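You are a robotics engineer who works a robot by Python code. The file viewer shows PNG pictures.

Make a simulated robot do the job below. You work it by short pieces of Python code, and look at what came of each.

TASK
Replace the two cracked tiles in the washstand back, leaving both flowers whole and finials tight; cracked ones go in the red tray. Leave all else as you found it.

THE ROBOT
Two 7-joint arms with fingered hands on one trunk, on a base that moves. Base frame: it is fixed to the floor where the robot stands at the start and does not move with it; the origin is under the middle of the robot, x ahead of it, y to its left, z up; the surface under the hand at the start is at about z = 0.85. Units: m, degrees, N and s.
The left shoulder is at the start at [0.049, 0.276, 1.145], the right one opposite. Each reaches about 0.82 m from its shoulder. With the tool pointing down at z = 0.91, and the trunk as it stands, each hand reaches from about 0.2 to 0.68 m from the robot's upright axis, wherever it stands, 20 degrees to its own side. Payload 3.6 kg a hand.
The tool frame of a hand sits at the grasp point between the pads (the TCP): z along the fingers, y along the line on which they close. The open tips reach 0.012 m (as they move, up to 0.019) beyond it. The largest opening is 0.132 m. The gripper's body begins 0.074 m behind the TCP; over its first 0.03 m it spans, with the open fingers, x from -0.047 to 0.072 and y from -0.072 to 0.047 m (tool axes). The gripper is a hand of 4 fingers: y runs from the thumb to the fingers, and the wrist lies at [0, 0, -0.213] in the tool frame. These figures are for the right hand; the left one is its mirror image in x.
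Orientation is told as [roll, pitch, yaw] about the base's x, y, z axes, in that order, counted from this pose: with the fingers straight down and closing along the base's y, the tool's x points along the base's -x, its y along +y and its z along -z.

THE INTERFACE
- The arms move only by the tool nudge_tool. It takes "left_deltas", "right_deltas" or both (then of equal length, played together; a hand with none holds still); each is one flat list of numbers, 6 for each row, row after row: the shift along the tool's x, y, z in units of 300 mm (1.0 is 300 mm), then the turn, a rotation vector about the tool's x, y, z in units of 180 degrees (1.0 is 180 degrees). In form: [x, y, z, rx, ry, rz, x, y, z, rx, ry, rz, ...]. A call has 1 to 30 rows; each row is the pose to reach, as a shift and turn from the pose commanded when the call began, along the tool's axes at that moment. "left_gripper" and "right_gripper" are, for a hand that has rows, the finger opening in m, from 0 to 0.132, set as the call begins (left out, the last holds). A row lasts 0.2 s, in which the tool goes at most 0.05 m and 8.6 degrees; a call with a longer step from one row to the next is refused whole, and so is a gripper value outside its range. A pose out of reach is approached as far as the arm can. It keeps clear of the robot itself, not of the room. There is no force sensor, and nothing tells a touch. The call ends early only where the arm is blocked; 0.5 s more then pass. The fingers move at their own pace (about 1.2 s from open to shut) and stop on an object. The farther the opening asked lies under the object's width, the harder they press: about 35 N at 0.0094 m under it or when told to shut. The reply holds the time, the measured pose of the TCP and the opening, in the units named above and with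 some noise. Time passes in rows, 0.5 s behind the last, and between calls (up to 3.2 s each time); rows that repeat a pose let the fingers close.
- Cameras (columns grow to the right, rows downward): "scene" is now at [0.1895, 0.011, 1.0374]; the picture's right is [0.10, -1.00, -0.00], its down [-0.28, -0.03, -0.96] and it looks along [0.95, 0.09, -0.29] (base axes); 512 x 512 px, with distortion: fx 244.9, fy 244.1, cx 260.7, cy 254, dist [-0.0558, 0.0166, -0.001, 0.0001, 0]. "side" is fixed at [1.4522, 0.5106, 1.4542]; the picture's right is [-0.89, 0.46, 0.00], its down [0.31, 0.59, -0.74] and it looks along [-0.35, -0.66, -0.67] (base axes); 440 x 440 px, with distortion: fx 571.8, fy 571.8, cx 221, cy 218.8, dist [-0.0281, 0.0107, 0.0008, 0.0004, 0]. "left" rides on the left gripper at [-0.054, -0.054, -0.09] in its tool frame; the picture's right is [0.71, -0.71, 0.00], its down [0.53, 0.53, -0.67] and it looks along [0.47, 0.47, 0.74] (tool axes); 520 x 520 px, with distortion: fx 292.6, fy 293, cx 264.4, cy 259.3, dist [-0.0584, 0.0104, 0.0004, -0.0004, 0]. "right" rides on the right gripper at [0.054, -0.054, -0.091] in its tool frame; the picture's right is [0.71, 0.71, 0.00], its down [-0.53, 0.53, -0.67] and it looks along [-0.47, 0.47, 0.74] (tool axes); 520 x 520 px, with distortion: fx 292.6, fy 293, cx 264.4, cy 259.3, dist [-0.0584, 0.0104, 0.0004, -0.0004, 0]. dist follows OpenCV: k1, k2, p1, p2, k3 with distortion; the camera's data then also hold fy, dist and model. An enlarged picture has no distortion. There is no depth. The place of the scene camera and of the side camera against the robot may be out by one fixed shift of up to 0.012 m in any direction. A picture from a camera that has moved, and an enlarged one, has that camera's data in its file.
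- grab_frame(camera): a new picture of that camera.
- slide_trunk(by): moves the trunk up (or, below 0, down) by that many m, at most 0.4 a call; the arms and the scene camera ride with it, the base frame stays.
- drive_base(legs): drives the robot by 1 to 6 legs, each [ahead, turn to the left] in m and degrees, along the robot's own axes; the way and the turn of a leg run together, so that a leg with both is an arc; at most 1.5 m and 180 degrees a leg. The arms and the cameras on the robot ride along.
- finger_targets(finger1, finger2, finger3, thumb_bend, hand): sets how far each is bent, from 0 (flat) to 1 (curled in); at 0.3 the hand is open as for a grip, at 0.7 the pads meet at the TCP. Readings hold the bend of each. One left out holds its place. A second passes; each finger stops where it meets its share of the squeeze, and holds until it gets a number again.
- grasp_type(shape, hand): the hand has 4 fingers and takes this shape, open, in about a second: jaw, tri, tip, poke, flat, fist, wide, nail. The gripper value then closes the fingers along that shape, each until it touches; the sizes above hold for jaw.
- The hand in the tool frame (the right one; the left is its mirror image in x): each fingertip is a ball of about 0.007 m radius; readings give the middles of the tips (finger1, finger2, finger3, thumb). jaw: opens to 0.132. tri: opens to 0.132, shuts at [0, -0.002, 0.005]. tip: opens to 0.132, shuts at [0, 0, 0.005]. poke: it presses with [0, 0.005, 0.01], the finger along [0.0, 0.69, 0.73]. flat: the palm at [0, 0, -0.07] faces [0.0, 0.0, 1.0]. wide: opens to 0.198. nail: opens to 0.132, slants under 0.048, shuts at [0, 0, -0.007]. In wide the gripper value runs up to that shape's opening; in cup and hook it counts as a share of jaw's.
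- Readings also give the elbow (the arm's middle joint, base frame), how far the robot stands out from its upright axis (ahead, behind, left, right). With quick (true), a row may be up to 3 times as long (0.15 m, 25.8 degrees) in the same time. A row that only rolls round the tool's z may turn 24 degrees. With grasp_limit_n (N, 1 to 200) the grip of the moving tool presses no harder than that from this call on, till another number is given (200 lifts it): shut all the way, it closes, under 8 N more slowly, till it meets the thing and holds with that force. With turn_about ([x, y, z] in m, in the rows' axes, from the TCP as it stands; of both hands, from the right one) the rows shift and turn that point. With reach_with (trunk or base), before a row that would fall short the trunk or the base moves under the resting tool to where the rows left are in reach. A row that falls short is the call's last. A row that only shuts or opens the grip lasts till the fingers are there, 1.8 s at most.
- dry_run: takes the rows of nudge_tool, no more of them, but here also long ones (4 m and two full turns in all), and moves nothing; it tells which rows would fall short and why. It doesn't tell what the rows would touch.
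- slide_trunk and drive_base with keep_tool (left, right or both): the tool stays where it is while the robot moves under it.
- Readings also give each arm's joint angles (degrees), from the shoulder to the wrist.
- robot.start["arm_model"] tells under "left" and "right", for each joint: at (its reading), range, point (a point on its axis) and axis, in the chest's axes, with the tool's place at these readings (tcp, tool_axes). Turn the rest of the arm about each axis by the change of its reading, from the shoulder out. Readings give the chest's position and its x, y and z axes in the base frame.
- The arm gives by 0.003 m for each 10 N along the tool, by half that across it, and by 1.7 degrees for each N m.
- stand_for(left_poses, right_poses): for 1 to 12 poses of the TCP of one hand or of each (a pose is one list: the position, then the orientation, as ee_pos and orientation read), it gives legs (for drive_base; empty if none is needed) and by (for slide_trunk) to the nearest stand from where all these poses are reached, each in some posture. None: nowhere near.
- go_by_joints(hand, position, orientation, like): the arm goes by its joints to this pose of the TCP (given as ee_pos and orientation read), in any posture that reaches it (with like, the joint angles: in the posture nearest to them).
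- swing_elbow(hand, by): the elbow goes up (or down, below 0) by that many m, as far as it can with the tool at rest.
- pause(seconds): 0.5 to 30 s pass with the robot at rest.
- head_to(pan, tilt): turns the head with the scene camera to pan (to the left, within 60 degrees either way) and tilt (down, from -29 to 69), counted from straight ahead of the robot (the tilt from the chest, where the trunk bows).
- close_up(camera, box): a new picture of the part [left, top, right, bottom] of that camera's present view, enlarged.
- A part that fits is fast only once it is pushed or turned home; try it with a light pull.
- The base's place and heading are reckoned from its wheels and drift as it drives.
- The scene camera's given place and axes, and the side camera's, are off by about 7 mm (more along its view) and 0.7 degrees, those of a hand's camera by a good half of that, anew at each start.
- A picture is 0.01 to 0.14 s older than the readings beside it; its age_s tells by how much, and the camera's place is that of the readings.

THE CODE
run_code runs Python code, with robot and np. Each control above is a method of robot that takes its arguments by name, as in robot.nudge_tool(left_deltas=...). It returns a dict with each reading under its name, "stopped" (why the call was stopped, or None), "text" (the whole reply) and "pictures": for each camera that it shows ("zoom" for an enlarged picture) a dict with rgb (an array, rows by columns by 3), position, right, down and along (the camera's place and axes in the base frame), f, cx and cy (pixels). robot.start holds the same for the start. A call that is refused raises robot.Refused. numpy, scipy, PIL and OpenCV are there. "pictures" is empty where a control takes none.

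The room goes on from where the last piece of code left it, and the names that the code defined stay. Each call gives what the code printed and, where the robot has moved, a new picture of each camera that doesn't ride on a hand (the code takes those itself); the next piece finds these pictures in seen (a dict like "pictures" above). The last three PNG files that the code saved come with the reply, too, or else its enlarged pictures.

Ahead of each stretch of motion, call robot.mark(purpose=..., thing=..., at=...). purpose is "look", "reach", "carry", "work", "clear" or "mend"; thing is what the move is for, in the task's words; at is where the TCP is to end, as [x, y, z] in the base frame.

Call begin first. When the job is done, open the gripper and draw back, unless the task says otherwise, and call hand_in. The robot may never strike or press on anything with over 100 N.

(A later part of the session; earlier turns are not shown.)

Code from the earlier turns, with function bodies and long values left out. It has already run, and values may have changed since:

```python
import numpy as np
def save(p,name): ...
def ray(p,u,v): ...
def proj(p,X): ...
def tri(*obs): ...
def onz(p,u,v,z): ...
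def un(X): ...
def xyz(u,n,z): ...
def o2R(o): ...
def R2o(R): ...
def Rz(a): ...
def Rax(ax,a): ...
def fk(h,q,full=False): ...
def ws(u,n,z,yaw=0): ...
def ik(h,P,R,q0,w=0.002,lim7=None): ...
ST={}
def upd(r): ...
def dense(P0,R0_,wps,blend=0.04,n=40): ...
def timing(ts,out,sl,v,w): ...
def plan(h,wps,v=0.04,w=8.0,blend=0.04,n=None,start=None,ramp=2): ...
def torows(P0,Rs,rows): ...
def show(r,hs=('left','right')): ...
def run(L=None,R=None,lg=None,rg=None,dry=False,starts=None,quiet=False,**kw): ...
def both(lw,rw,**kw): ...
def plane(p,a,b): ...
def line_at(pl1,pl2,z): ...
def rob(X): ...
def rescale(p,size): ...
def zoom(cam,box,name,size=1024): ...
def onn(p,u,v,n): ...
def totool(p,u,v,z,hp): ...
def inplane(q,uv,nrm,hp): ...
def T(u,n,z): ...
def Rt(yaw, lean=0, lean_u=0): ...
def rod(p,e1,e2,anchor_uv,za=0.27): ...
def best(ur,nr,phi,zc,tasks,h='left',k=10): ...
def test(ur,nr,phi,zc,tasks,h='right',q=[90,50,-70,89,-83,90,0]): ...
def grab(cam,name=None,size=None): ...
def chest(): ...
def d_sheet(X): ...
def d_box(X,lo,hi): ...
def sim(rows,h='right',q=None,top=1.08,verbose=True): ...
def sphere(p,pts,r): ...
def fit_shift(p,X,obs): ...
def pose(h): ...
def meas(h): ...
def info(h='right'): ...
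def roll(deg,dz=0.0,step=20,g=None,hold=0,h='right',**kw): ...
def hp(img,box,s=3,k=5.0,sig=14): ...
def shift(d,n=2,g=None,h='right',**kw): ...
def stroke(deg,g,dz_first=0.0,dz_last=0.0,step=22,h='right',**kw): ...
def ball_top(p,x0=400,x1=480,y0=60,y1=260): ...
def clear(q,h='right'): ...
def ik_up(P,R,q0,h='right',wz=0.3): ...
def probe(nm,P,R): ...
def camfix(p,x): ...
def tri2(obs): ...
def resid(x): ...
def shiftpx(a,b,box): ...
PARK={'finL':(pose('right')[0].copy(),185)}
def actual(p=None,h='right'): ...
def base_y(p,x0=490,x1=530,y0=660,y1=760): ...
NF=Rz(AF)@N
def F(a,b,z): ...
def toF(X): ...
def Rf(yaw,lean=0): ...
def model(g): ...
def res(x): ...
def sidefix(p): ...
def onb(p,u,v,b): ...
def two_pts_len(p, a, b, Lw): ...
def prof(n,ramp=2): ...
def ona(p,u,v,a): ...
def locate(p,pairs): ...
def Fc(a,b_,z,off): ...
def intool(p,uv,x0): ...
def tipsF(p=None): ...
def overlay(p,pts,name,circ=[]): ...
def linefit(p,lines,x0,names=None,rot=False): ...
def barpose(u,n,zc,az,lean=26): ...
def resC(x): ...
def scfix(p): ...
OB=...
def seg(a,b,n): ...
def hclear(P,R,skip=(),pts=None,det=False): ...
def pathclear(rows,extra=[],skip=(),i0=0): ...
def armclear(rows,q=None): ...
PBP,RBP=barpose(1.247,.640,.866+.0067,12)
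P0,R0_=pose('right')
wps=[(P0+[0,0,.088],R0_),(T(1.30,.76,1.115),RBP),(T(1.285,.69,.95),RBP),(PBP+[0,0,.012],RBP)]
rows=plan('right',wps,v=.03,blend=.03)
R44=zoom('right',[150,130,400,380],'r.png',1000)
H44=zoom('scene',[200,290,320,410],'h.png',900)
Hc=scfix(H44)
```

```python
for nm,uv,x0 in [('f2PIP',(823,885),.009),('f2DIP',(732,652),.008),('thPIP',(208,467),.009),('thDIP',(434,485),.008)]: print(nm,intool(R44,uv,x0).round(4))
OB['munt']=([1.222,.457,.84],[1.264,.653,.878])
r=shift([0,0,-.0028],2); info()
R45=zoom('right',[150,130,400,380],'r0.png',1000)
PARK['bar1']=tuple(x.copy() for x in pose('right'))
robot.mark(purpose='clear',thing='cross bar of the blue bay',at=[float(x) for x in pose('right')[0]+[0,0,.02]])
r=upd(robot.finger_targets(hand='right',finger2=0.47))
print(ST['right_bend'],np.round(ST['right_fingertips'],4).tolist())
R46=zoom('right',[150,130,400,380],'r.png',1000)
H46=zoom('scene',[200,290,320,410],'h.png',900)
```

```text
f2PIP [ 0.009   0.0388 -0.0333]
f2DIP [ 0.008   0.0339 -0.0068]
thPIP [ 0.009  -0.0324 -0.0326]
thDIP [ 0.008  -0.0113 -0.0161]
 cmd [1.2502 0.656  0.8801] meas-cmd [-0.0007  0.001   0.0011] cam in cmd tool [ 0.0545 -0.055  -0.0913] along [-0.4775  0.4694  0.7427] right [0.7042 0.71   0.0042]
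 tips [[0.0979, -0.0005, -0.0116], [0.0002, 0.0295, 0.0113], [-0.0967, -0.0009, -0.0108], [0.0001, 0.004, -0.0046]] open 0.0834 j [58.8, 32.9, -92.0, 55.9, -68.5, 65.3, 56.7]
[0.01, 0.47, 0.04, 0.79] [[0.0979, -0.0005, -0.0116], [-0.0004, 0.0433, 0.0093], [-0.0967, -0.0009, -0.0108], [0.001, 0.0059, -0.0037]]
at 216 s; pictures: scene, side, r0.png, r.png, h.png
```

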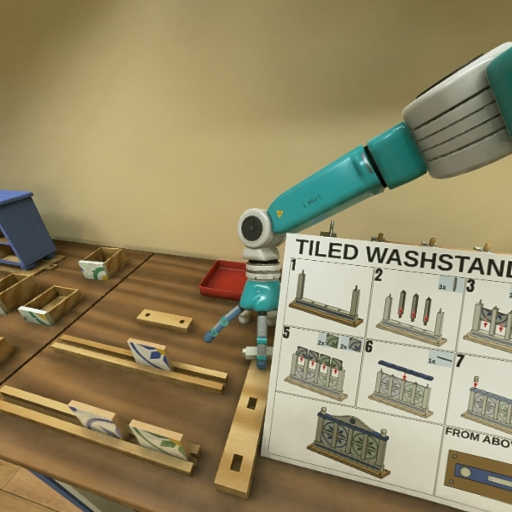

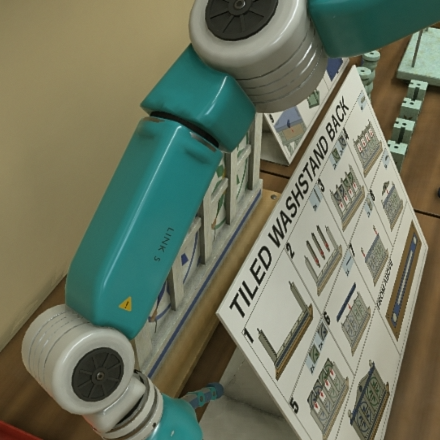

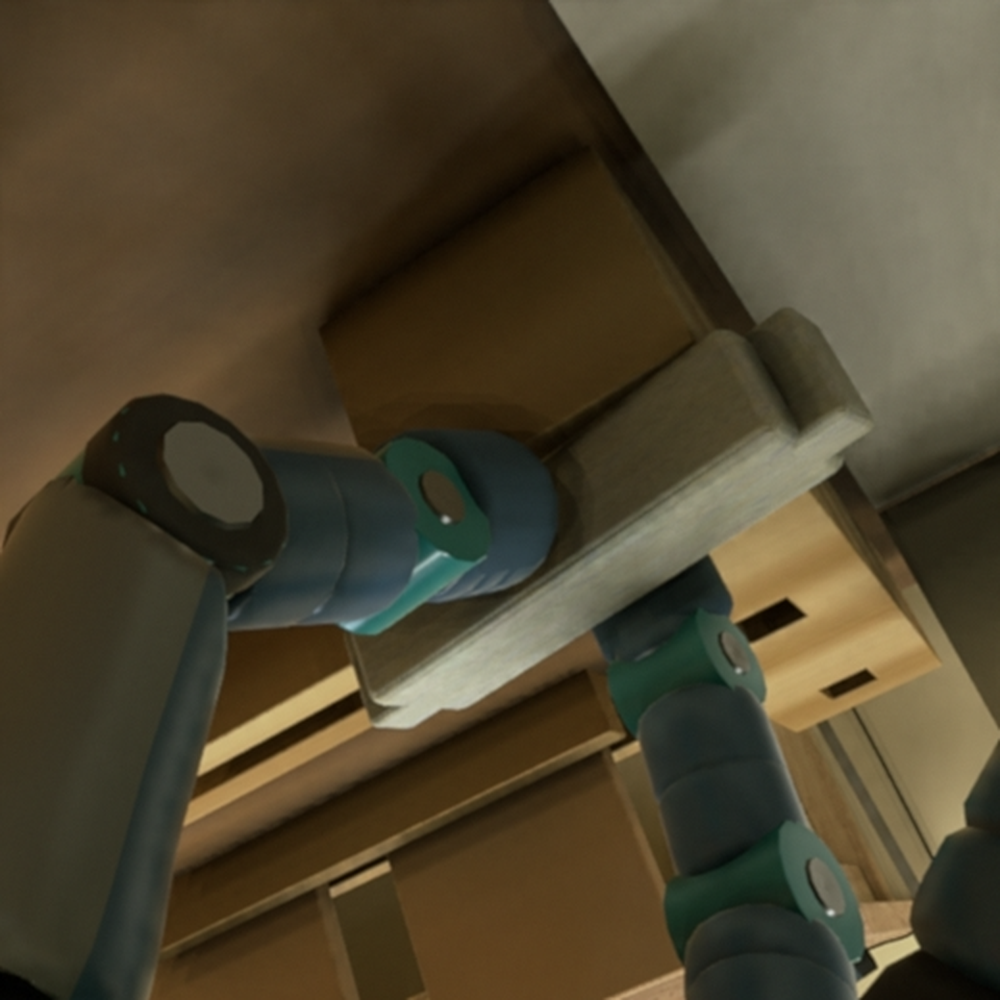

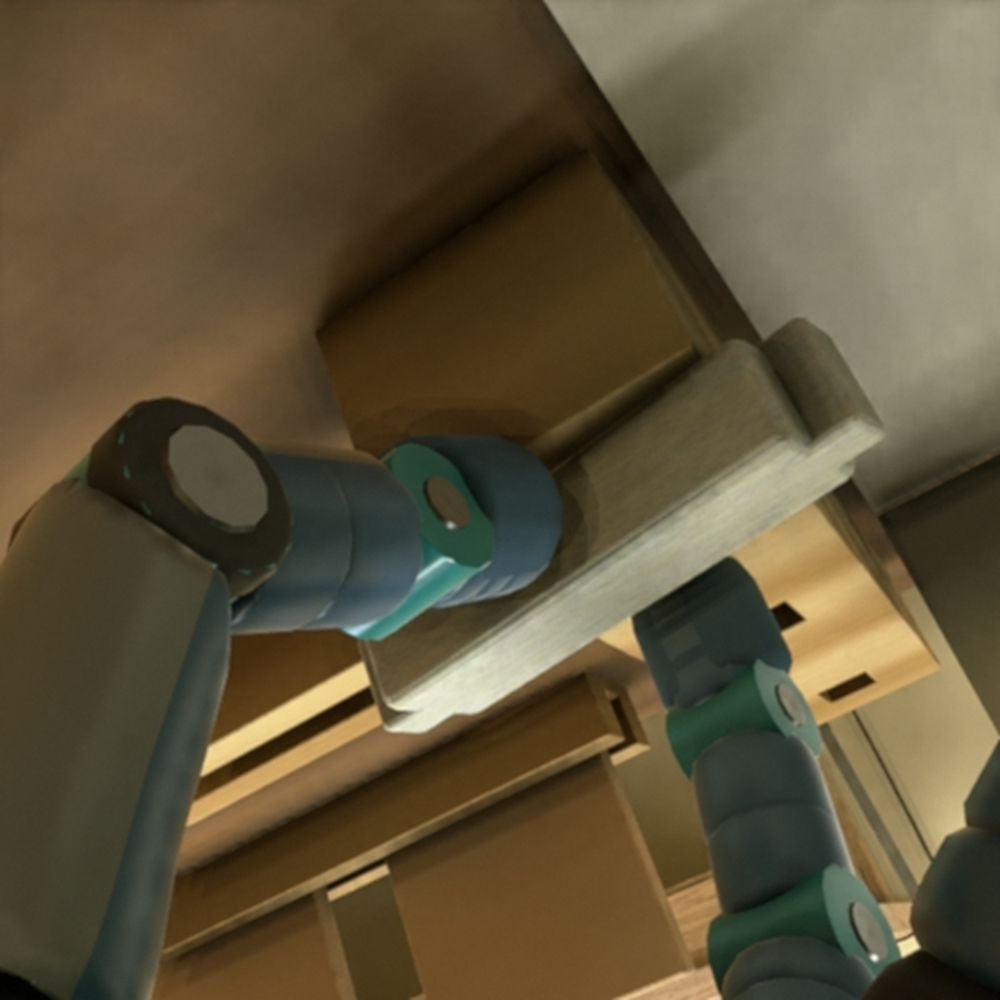

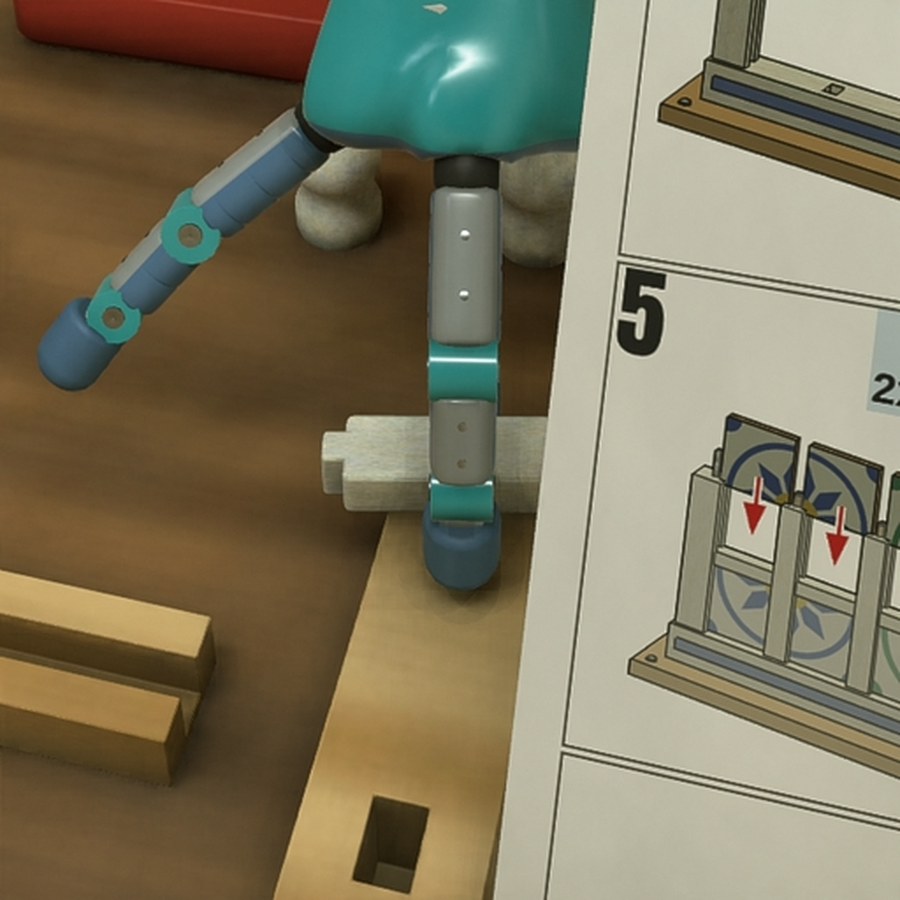

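```python
PARK['bar1']=(PARK['bar1'][0]+[0,0,.0026]-0.001*(Rz(12)@NF),RBP)
RT1=Rz(2)@Rf(90,27); PT1=F(.127,.0135,.9613)
P0,R0_=pose('right'); bk=Rz(12)@NF
wps=[(P0+.004*bk+[0,0,.006],RBP),(P0+.006*bk+[0,0,.03],RBP),(T(1.285,.69,.95),RBP),(T(1.30,.76,1.125),RT1),(F(.127,.021,1.125),RT1),(F(.127,.019,1.0),RT1)]
rows=plan('right',wps,v=.036,blend=.03)
rows2=plan('right',[(F(.127,.0175,.968),RT1),(PT1,RT1)],v=.01,blend=.005,start=rows[-1])
allr=plan('right',wps+[(F(.127,.0178,.969),RT1),(PT1,RT1)],v=.036,blend=.03)
print(len(rows),len(rows2)); print(armclear(rows+rows2),pathclear(rows,skip=('munt',))); print([toF(p_).round(3).tolist() for p_,_ in rows+rows2]); sim(rows+rows2,top=1.056)
```

```text
18 6
((0.034, 0), np.float64(0.0), array([ 58.,  58., -89.,  60., -60.,  74.,  45.])) {'finR': (0.024, 0), 'frame': (-0.009, 16), 'wall': (0.013, 13)}
[[0.265, -0.12, 0.891], [0.27, -0.114, 0.913], [0.289, -0.098, 0.939], [0.3, -0.083, 0.969], [0.304, -0.07, 1.002], [0.307, -0.056, 1.035], [0.31, -0.043, 1.068], [0.312, -0.03, 1.101], [0.295, -0.016, 1.124], [0.26, -0.008, 1.125], [0.225, -0.001, 1.125], [0.19, 0.007, 1.125], [0.155, 0.015, 1.125], [0.128, 0.02, 1.107], [0.127, 0.02, 1.071], [0.127, 0.02, 1.036], [0.127, 0.019, 1.012], [0.127, 0.019, 1.0], [0.127, 0.019, 0.997], [0.127, 0.019, 0.99], [0.127, 0.018, 0.98], [0.127, 0.017, 0.97], [0.127, 0.015, 0.964], [0.127, 0.013, 0.961]]
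end q [ 58.  58. -89.  60. -60.  74.  45.] elbow [0.93   0.7308 1.3092] {'reach': (-0.0, 23), 'ang': (-0.0, 23), 'jmargin': (25.717, 8), 'fore-sheet': (0.029, 0), 'fore-wall': (0.017, 14), 'hand-wall': (0.036, 14), 'cam-wall': (0.028, 13), 'cam-frame': (0.024, 0)}
at 216 s; pictures: none, as the robot has not moved
```

```python
tail=[(F(.127,b_,z_),RT1) for b_,z_ in [(.019,1.012),(.019,.995),(.0185,.981),(.0175,.970),(.0155,.964),(.0138,.9613)]]
robot.mark(purpose='reach',thing='cracked blue tile',at=[float(x) for x in PT1])
r=run(R=rows[:-2]+tail); info()
R47=zoom('right',[150,130,400,380],'r.png',1000); tipsF(R47)
R47f=grab('right','rf.png',1040)
D47=zoom('side',[60,190,220,350],'s.png',1000)
```

```text
t 221.4 stopped None
right unz [1.1101 0.7933 0.9623] ori [26.9 -0.1 41.2] open 0.0835 fingers bend [0.01, 0.47, 0.04, 0.78] q [56.8, 58.6, -85.7, 61.0, -62.3, 74.7, 45.8]
 cmd [1.1118 0.7921 0.9613] meas-cmd [-0.0017  0.0012  0.001 ] cam in cmd tool [ 0.0552 -0.0553 -0.0907] along [-0.4739  0.4726  0.7431] right [0.7069 0.7073 0.001 ]
 tips [[0.0979, -0.0005, -0.0116], [0.0, 0.0449, 0.0056], [-0.0967, -0.0009, -0.0108], [0.001, 0.0059, -0.0037]] open 0.0835 j [56.8, 58.6, -85.7, 61.0, -62.3, 74.7, 45.8]
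TCP [0.1258 0.0148 0.9614] tips [[0.0281, 0.0242, 0.9711], [0.1241, -0.0277, 0.9768], [0.2226, 0.017, 0.971], [0.1246, 0.0113, 0.9674]]
at 221 s; pictures: scene, side, r.png, rf.png, s.png
```

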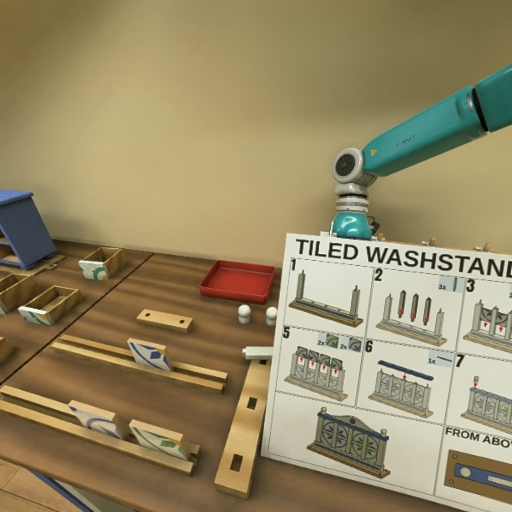

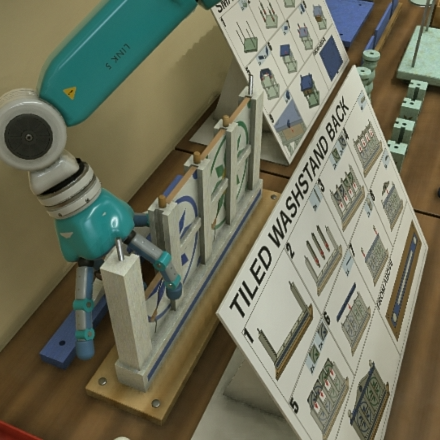

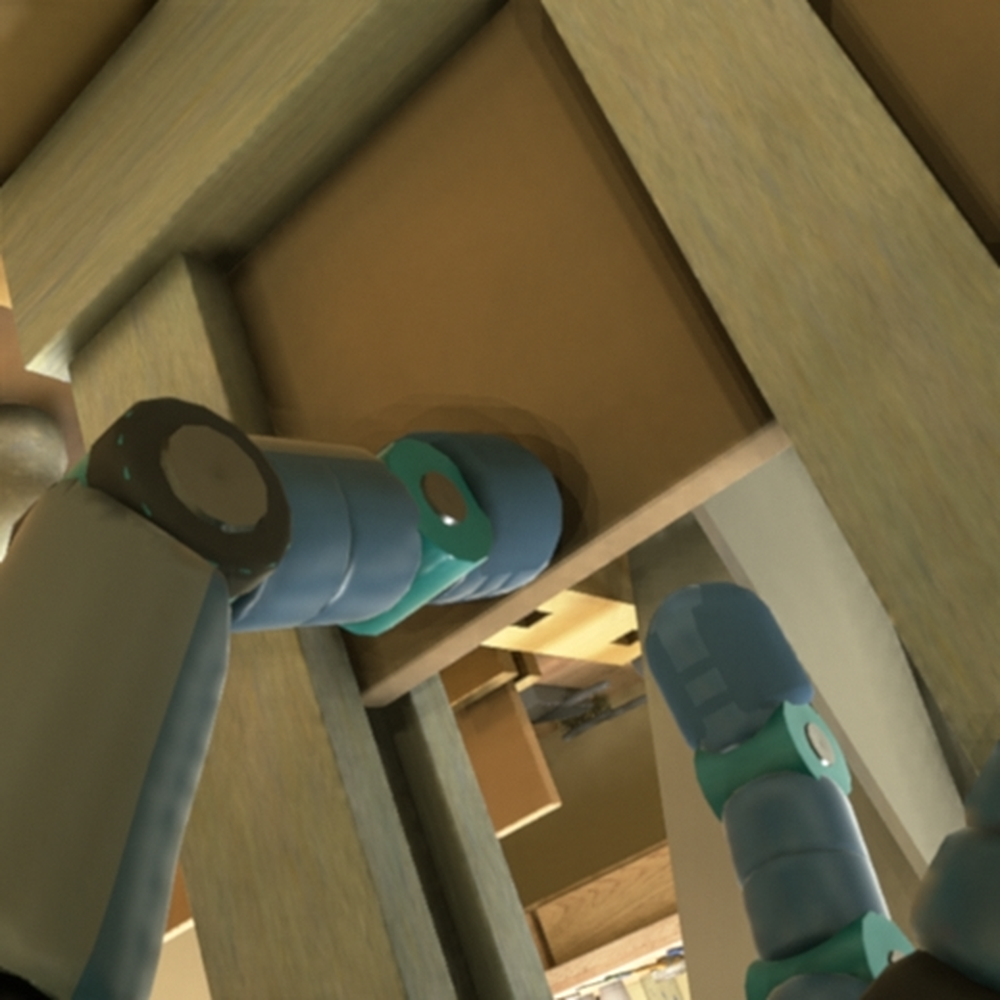

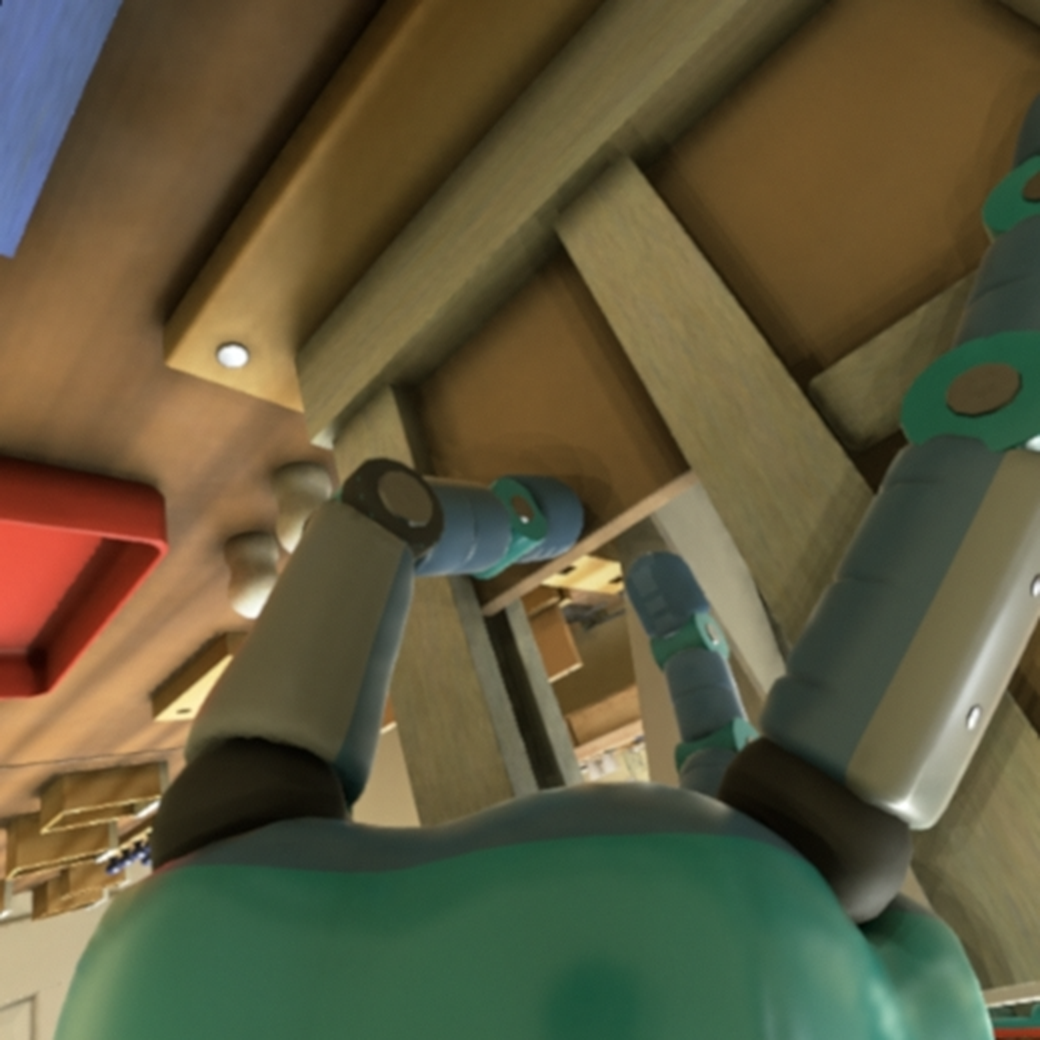

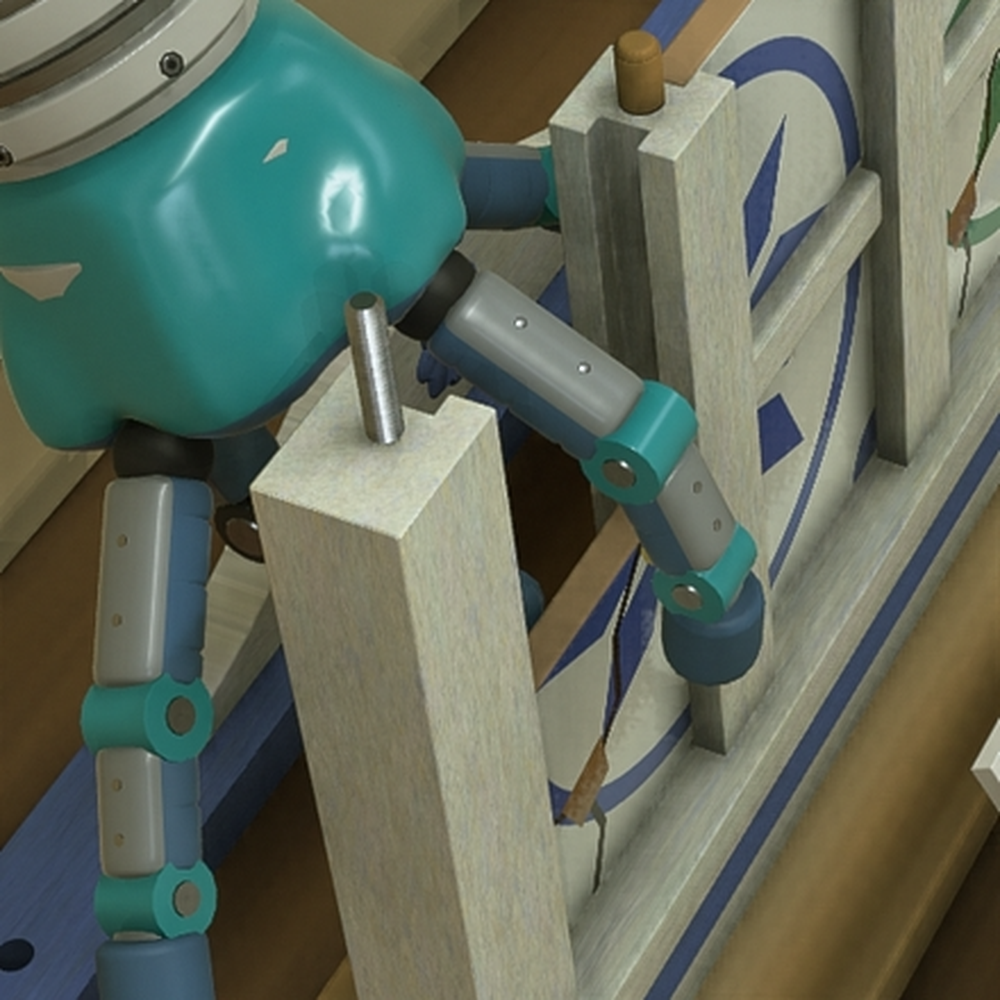

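```python
r=shift(-0.002*NF,1); PT1=pose('right')[0].copy()
r=upd(robot.finger_targets(hand='right',finger2=0.7))
print(ST['right_bend'],np.round(ST['right_fingertips'],4).tolist())
R48=zoom('right',[150,130,400,380],'r.png',1000); tipsF(R48); info()
D48=zoom('side',[90,220,220,350],'s.png',900)
```

```text
[0.01, 0.52, 0.04, 0.78] [[0.0979, -0.0005, -0.0116], [0.0003, 0.0359, 0.0086], [-0.0967, -0.0009, -0.0108], [0.001, 0.0059, -0.0037]]
TCP [0.1255 0.0135 0.9612] tips [[0.0279, 0.023, 0.9709], [0.1238, -0.0224, 0.9698], [0.2223, 0.0155, 0.9709], [0.1244, 0.01, 0.9672]]
 cmd [1.1119 0.7901 0.9613] meas-cmd [-0.0018  0.0014  0.002 ] cam in cmd tool [ 0.0554 -0.056  -0.0908] along [-0.4729  0.4733  0.7433] right [0.708  0.7062 0.0009]
 tips [[0.0979, -0.0005, -0.0116], [0.0003, 0.0359, 0.0086], [-0.0967, -0.0009, -0.0108], [0.001, 0.0059, -0.0037]] open 0.0835 j [56.8, 58.7, -85.7, 61.4, -62.3, 74.5, 46.0]
at 223 s; pictures: scene, side, r.png, s.png
```

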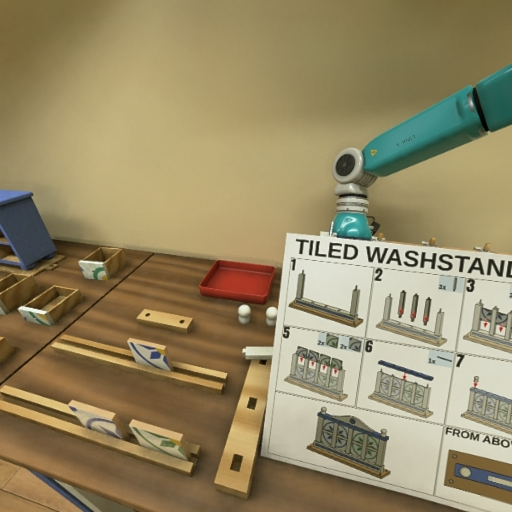

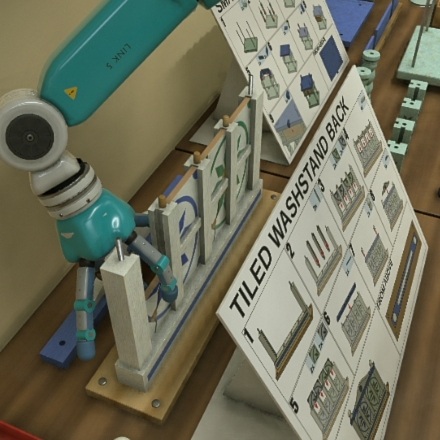

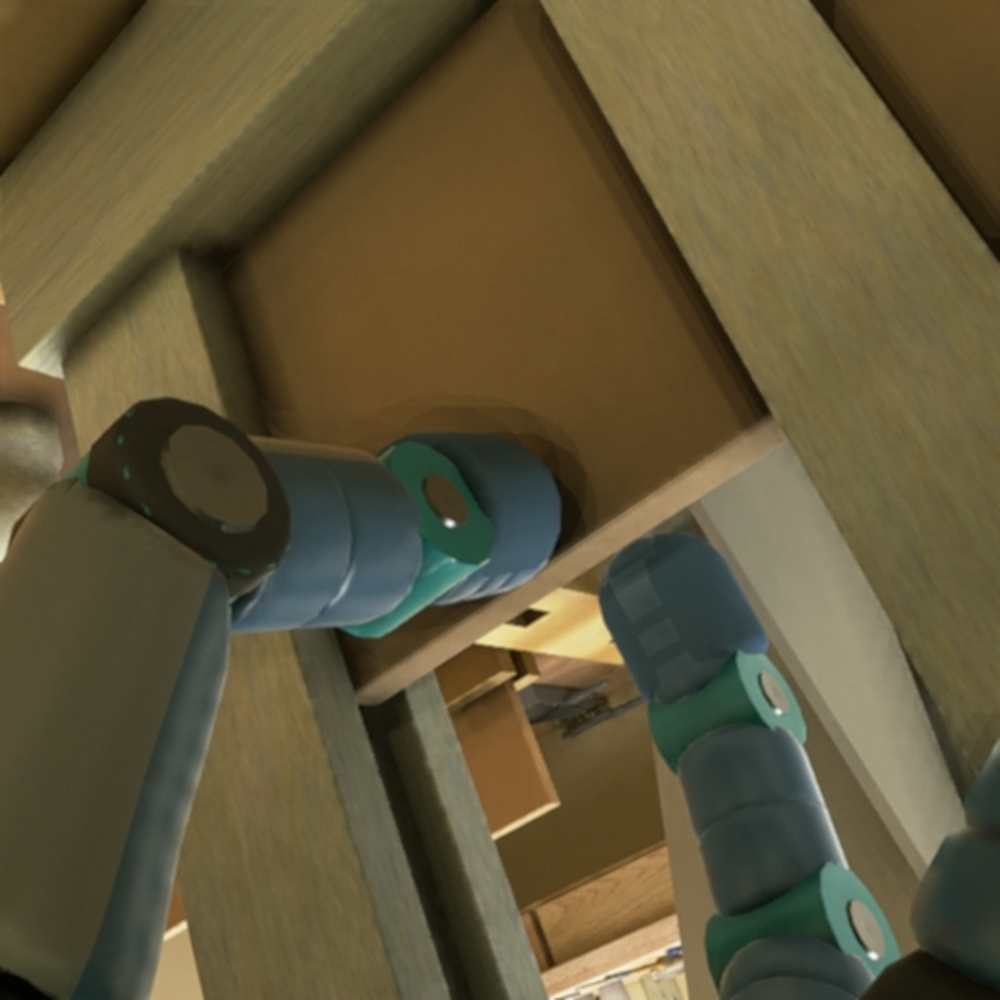

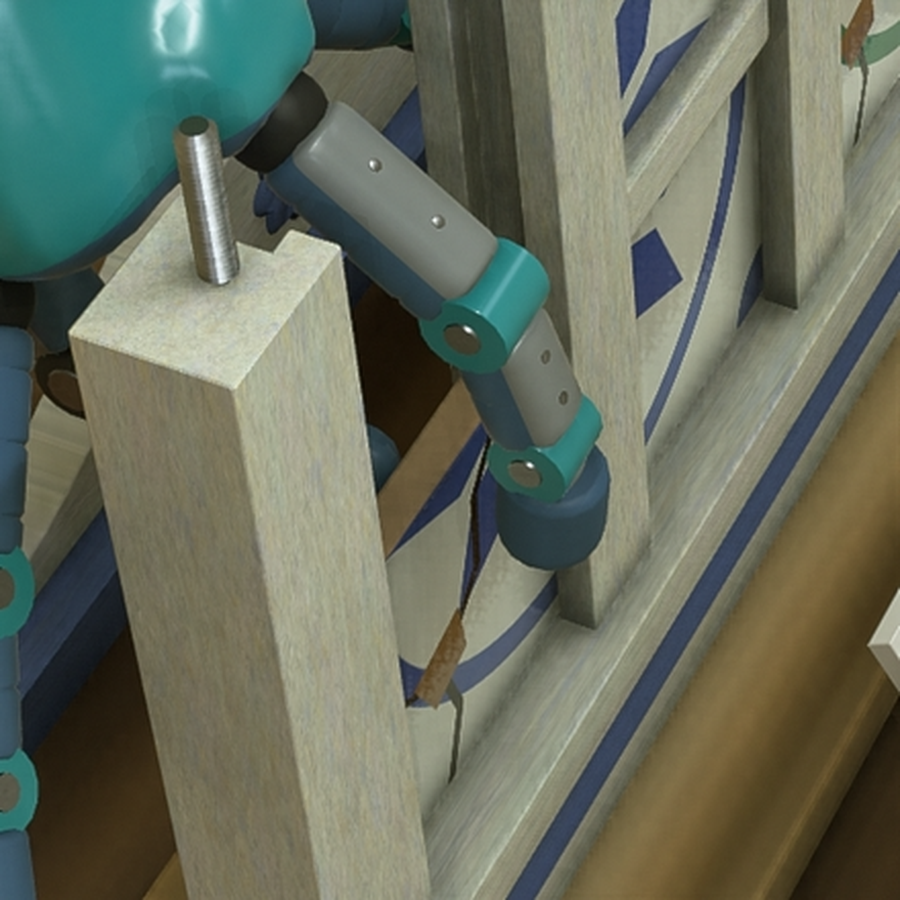

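```python
r=upd(robot.pause(seconds=1.4))
print(ST['right_bend'],np.round(ST['right_fingertips'],4).tolist())
R49=zoom('right',[150,130,400,380],'r.png',1000); tipsF(R49); info()
D49=zoom('side',[90,220,220,350],'s.png',900)
```

```text
[0.01, 0.6, 0.04, 0.78] [[0.0979, -0.0005, -0.0116], [-0.0001, 0.0208, 0.009], [-0.0967, -0.0009, -0.0108], [0.001, 0.0059, -0.0037]]
TCP [0.1256 0.0132 0.9613] tips [[0.028, 0.0227, 0.971], [0.1248, -0.0094, 0.9628], [0.2224, 0.0151, 0.971], [0.1245, 0.0096, 0.9673]]
 cmd [1.1119 0.7901 0.9613] meas-cmd [-0.0018  0.0011  0.0021] cam in cmd tool [ 0.0552 -0.0557 -0.0908] along [-0.4728  0.4736  0.7431] right [0.7082 0.7061 0.0006]
 tips [[0.0979, -0.0005, -0.0116], [-0.0001, 0.0208, 0.009], [-0.0967, -0.0009, -0.0108], [0.001, 0.0059, -0.0037]] open 0.0835 j [56.8, 58.7, -85.7, 61.5, -62.3, 74.5, 46.1]
at 225 s; pictures: scene, side, r.png, s.png
```

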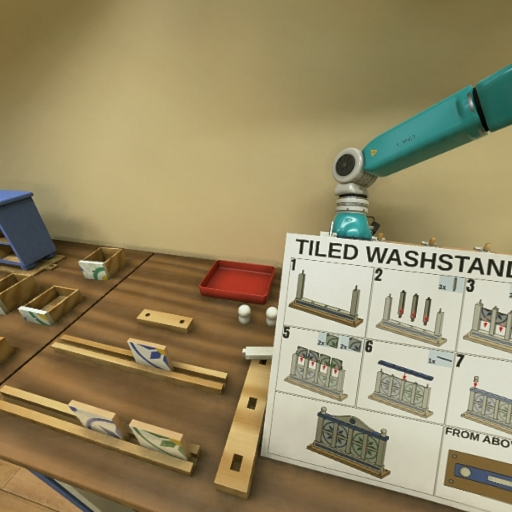

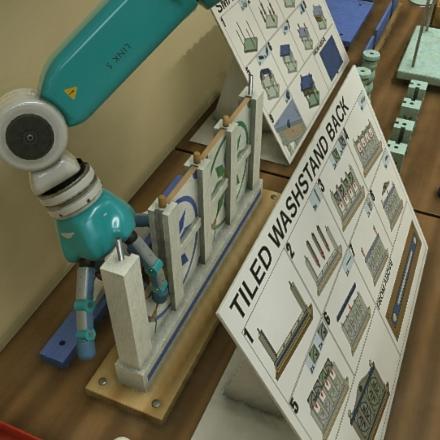

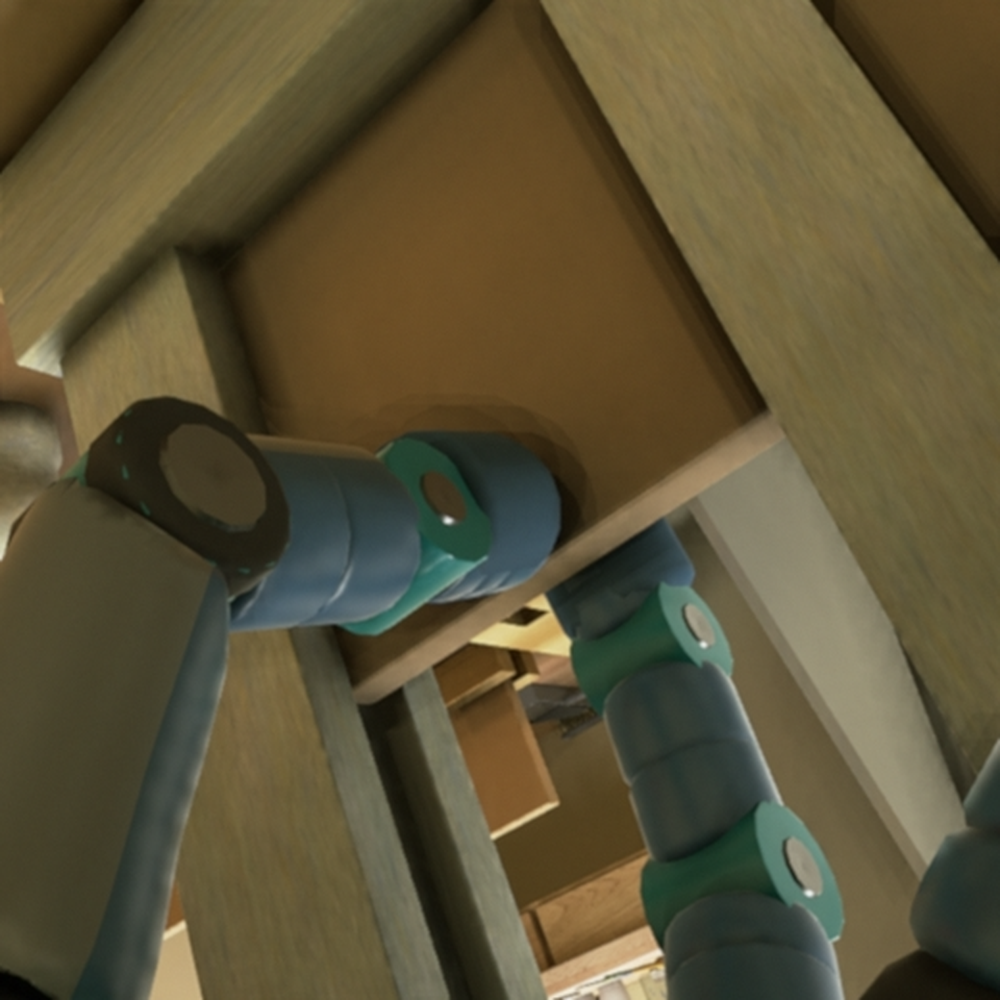

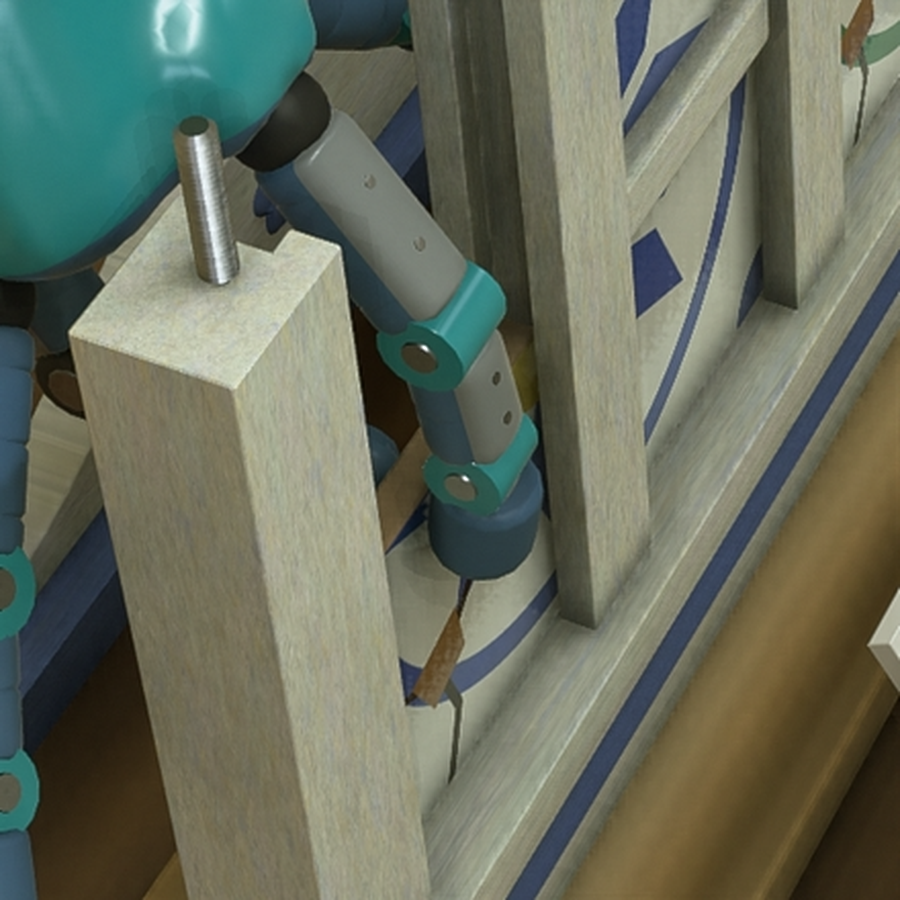

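```python
robot.mark(purpose='carry',thing='cracked blue tile, to the red tray',at=[float(x) for x in T(1.33,.845,.89)])
P,R=pose('right')
r=run(R=[(P+[0,0,dz],R) for dz in (0,0,.003,.01,.02,.03)],quiet=True); info(); print(ST['right_bend'])
R50=zoom('right',[150,130,400,380],'r.png',1000); tipsF(R50)
D50=zoom('side',[90,200,220,330],'s.png',900)
```

```text
cmd [1.1119 0.7901 0.9913] meas-cmd [-0.0026  0.0009 -0.0006] cam in cmd tool [ 0.0559 -0.0554 -0.0894] along [-0.4742  0.4708  0.744 ] right [0.7063 0.708  0.0023]
 tips [[0.0979, -0.0005, -0.0116], [0.0004, 0.0188, 0.0101], [-0.0967, -0.0009, -0.0108], [0.0002, 0.0047, -0.0027]] open 0.0835 j [60.1, 62.7, -87.5, 67.0, -60.8, 75.1, 48.4]
[0.01, 0.6, 0.04, 0.77]
TCP [0.1251 0.0125 0.99  ] tips [[0.0275, 0.0217, 0.9998], [0.124, -0.0088, 0.9895], [0.2219, 0.0147, 0.9996], [0.1248, 0.0095, 0.9945]]
at 226 s; pictures: scene, side, r.png, s.png
```

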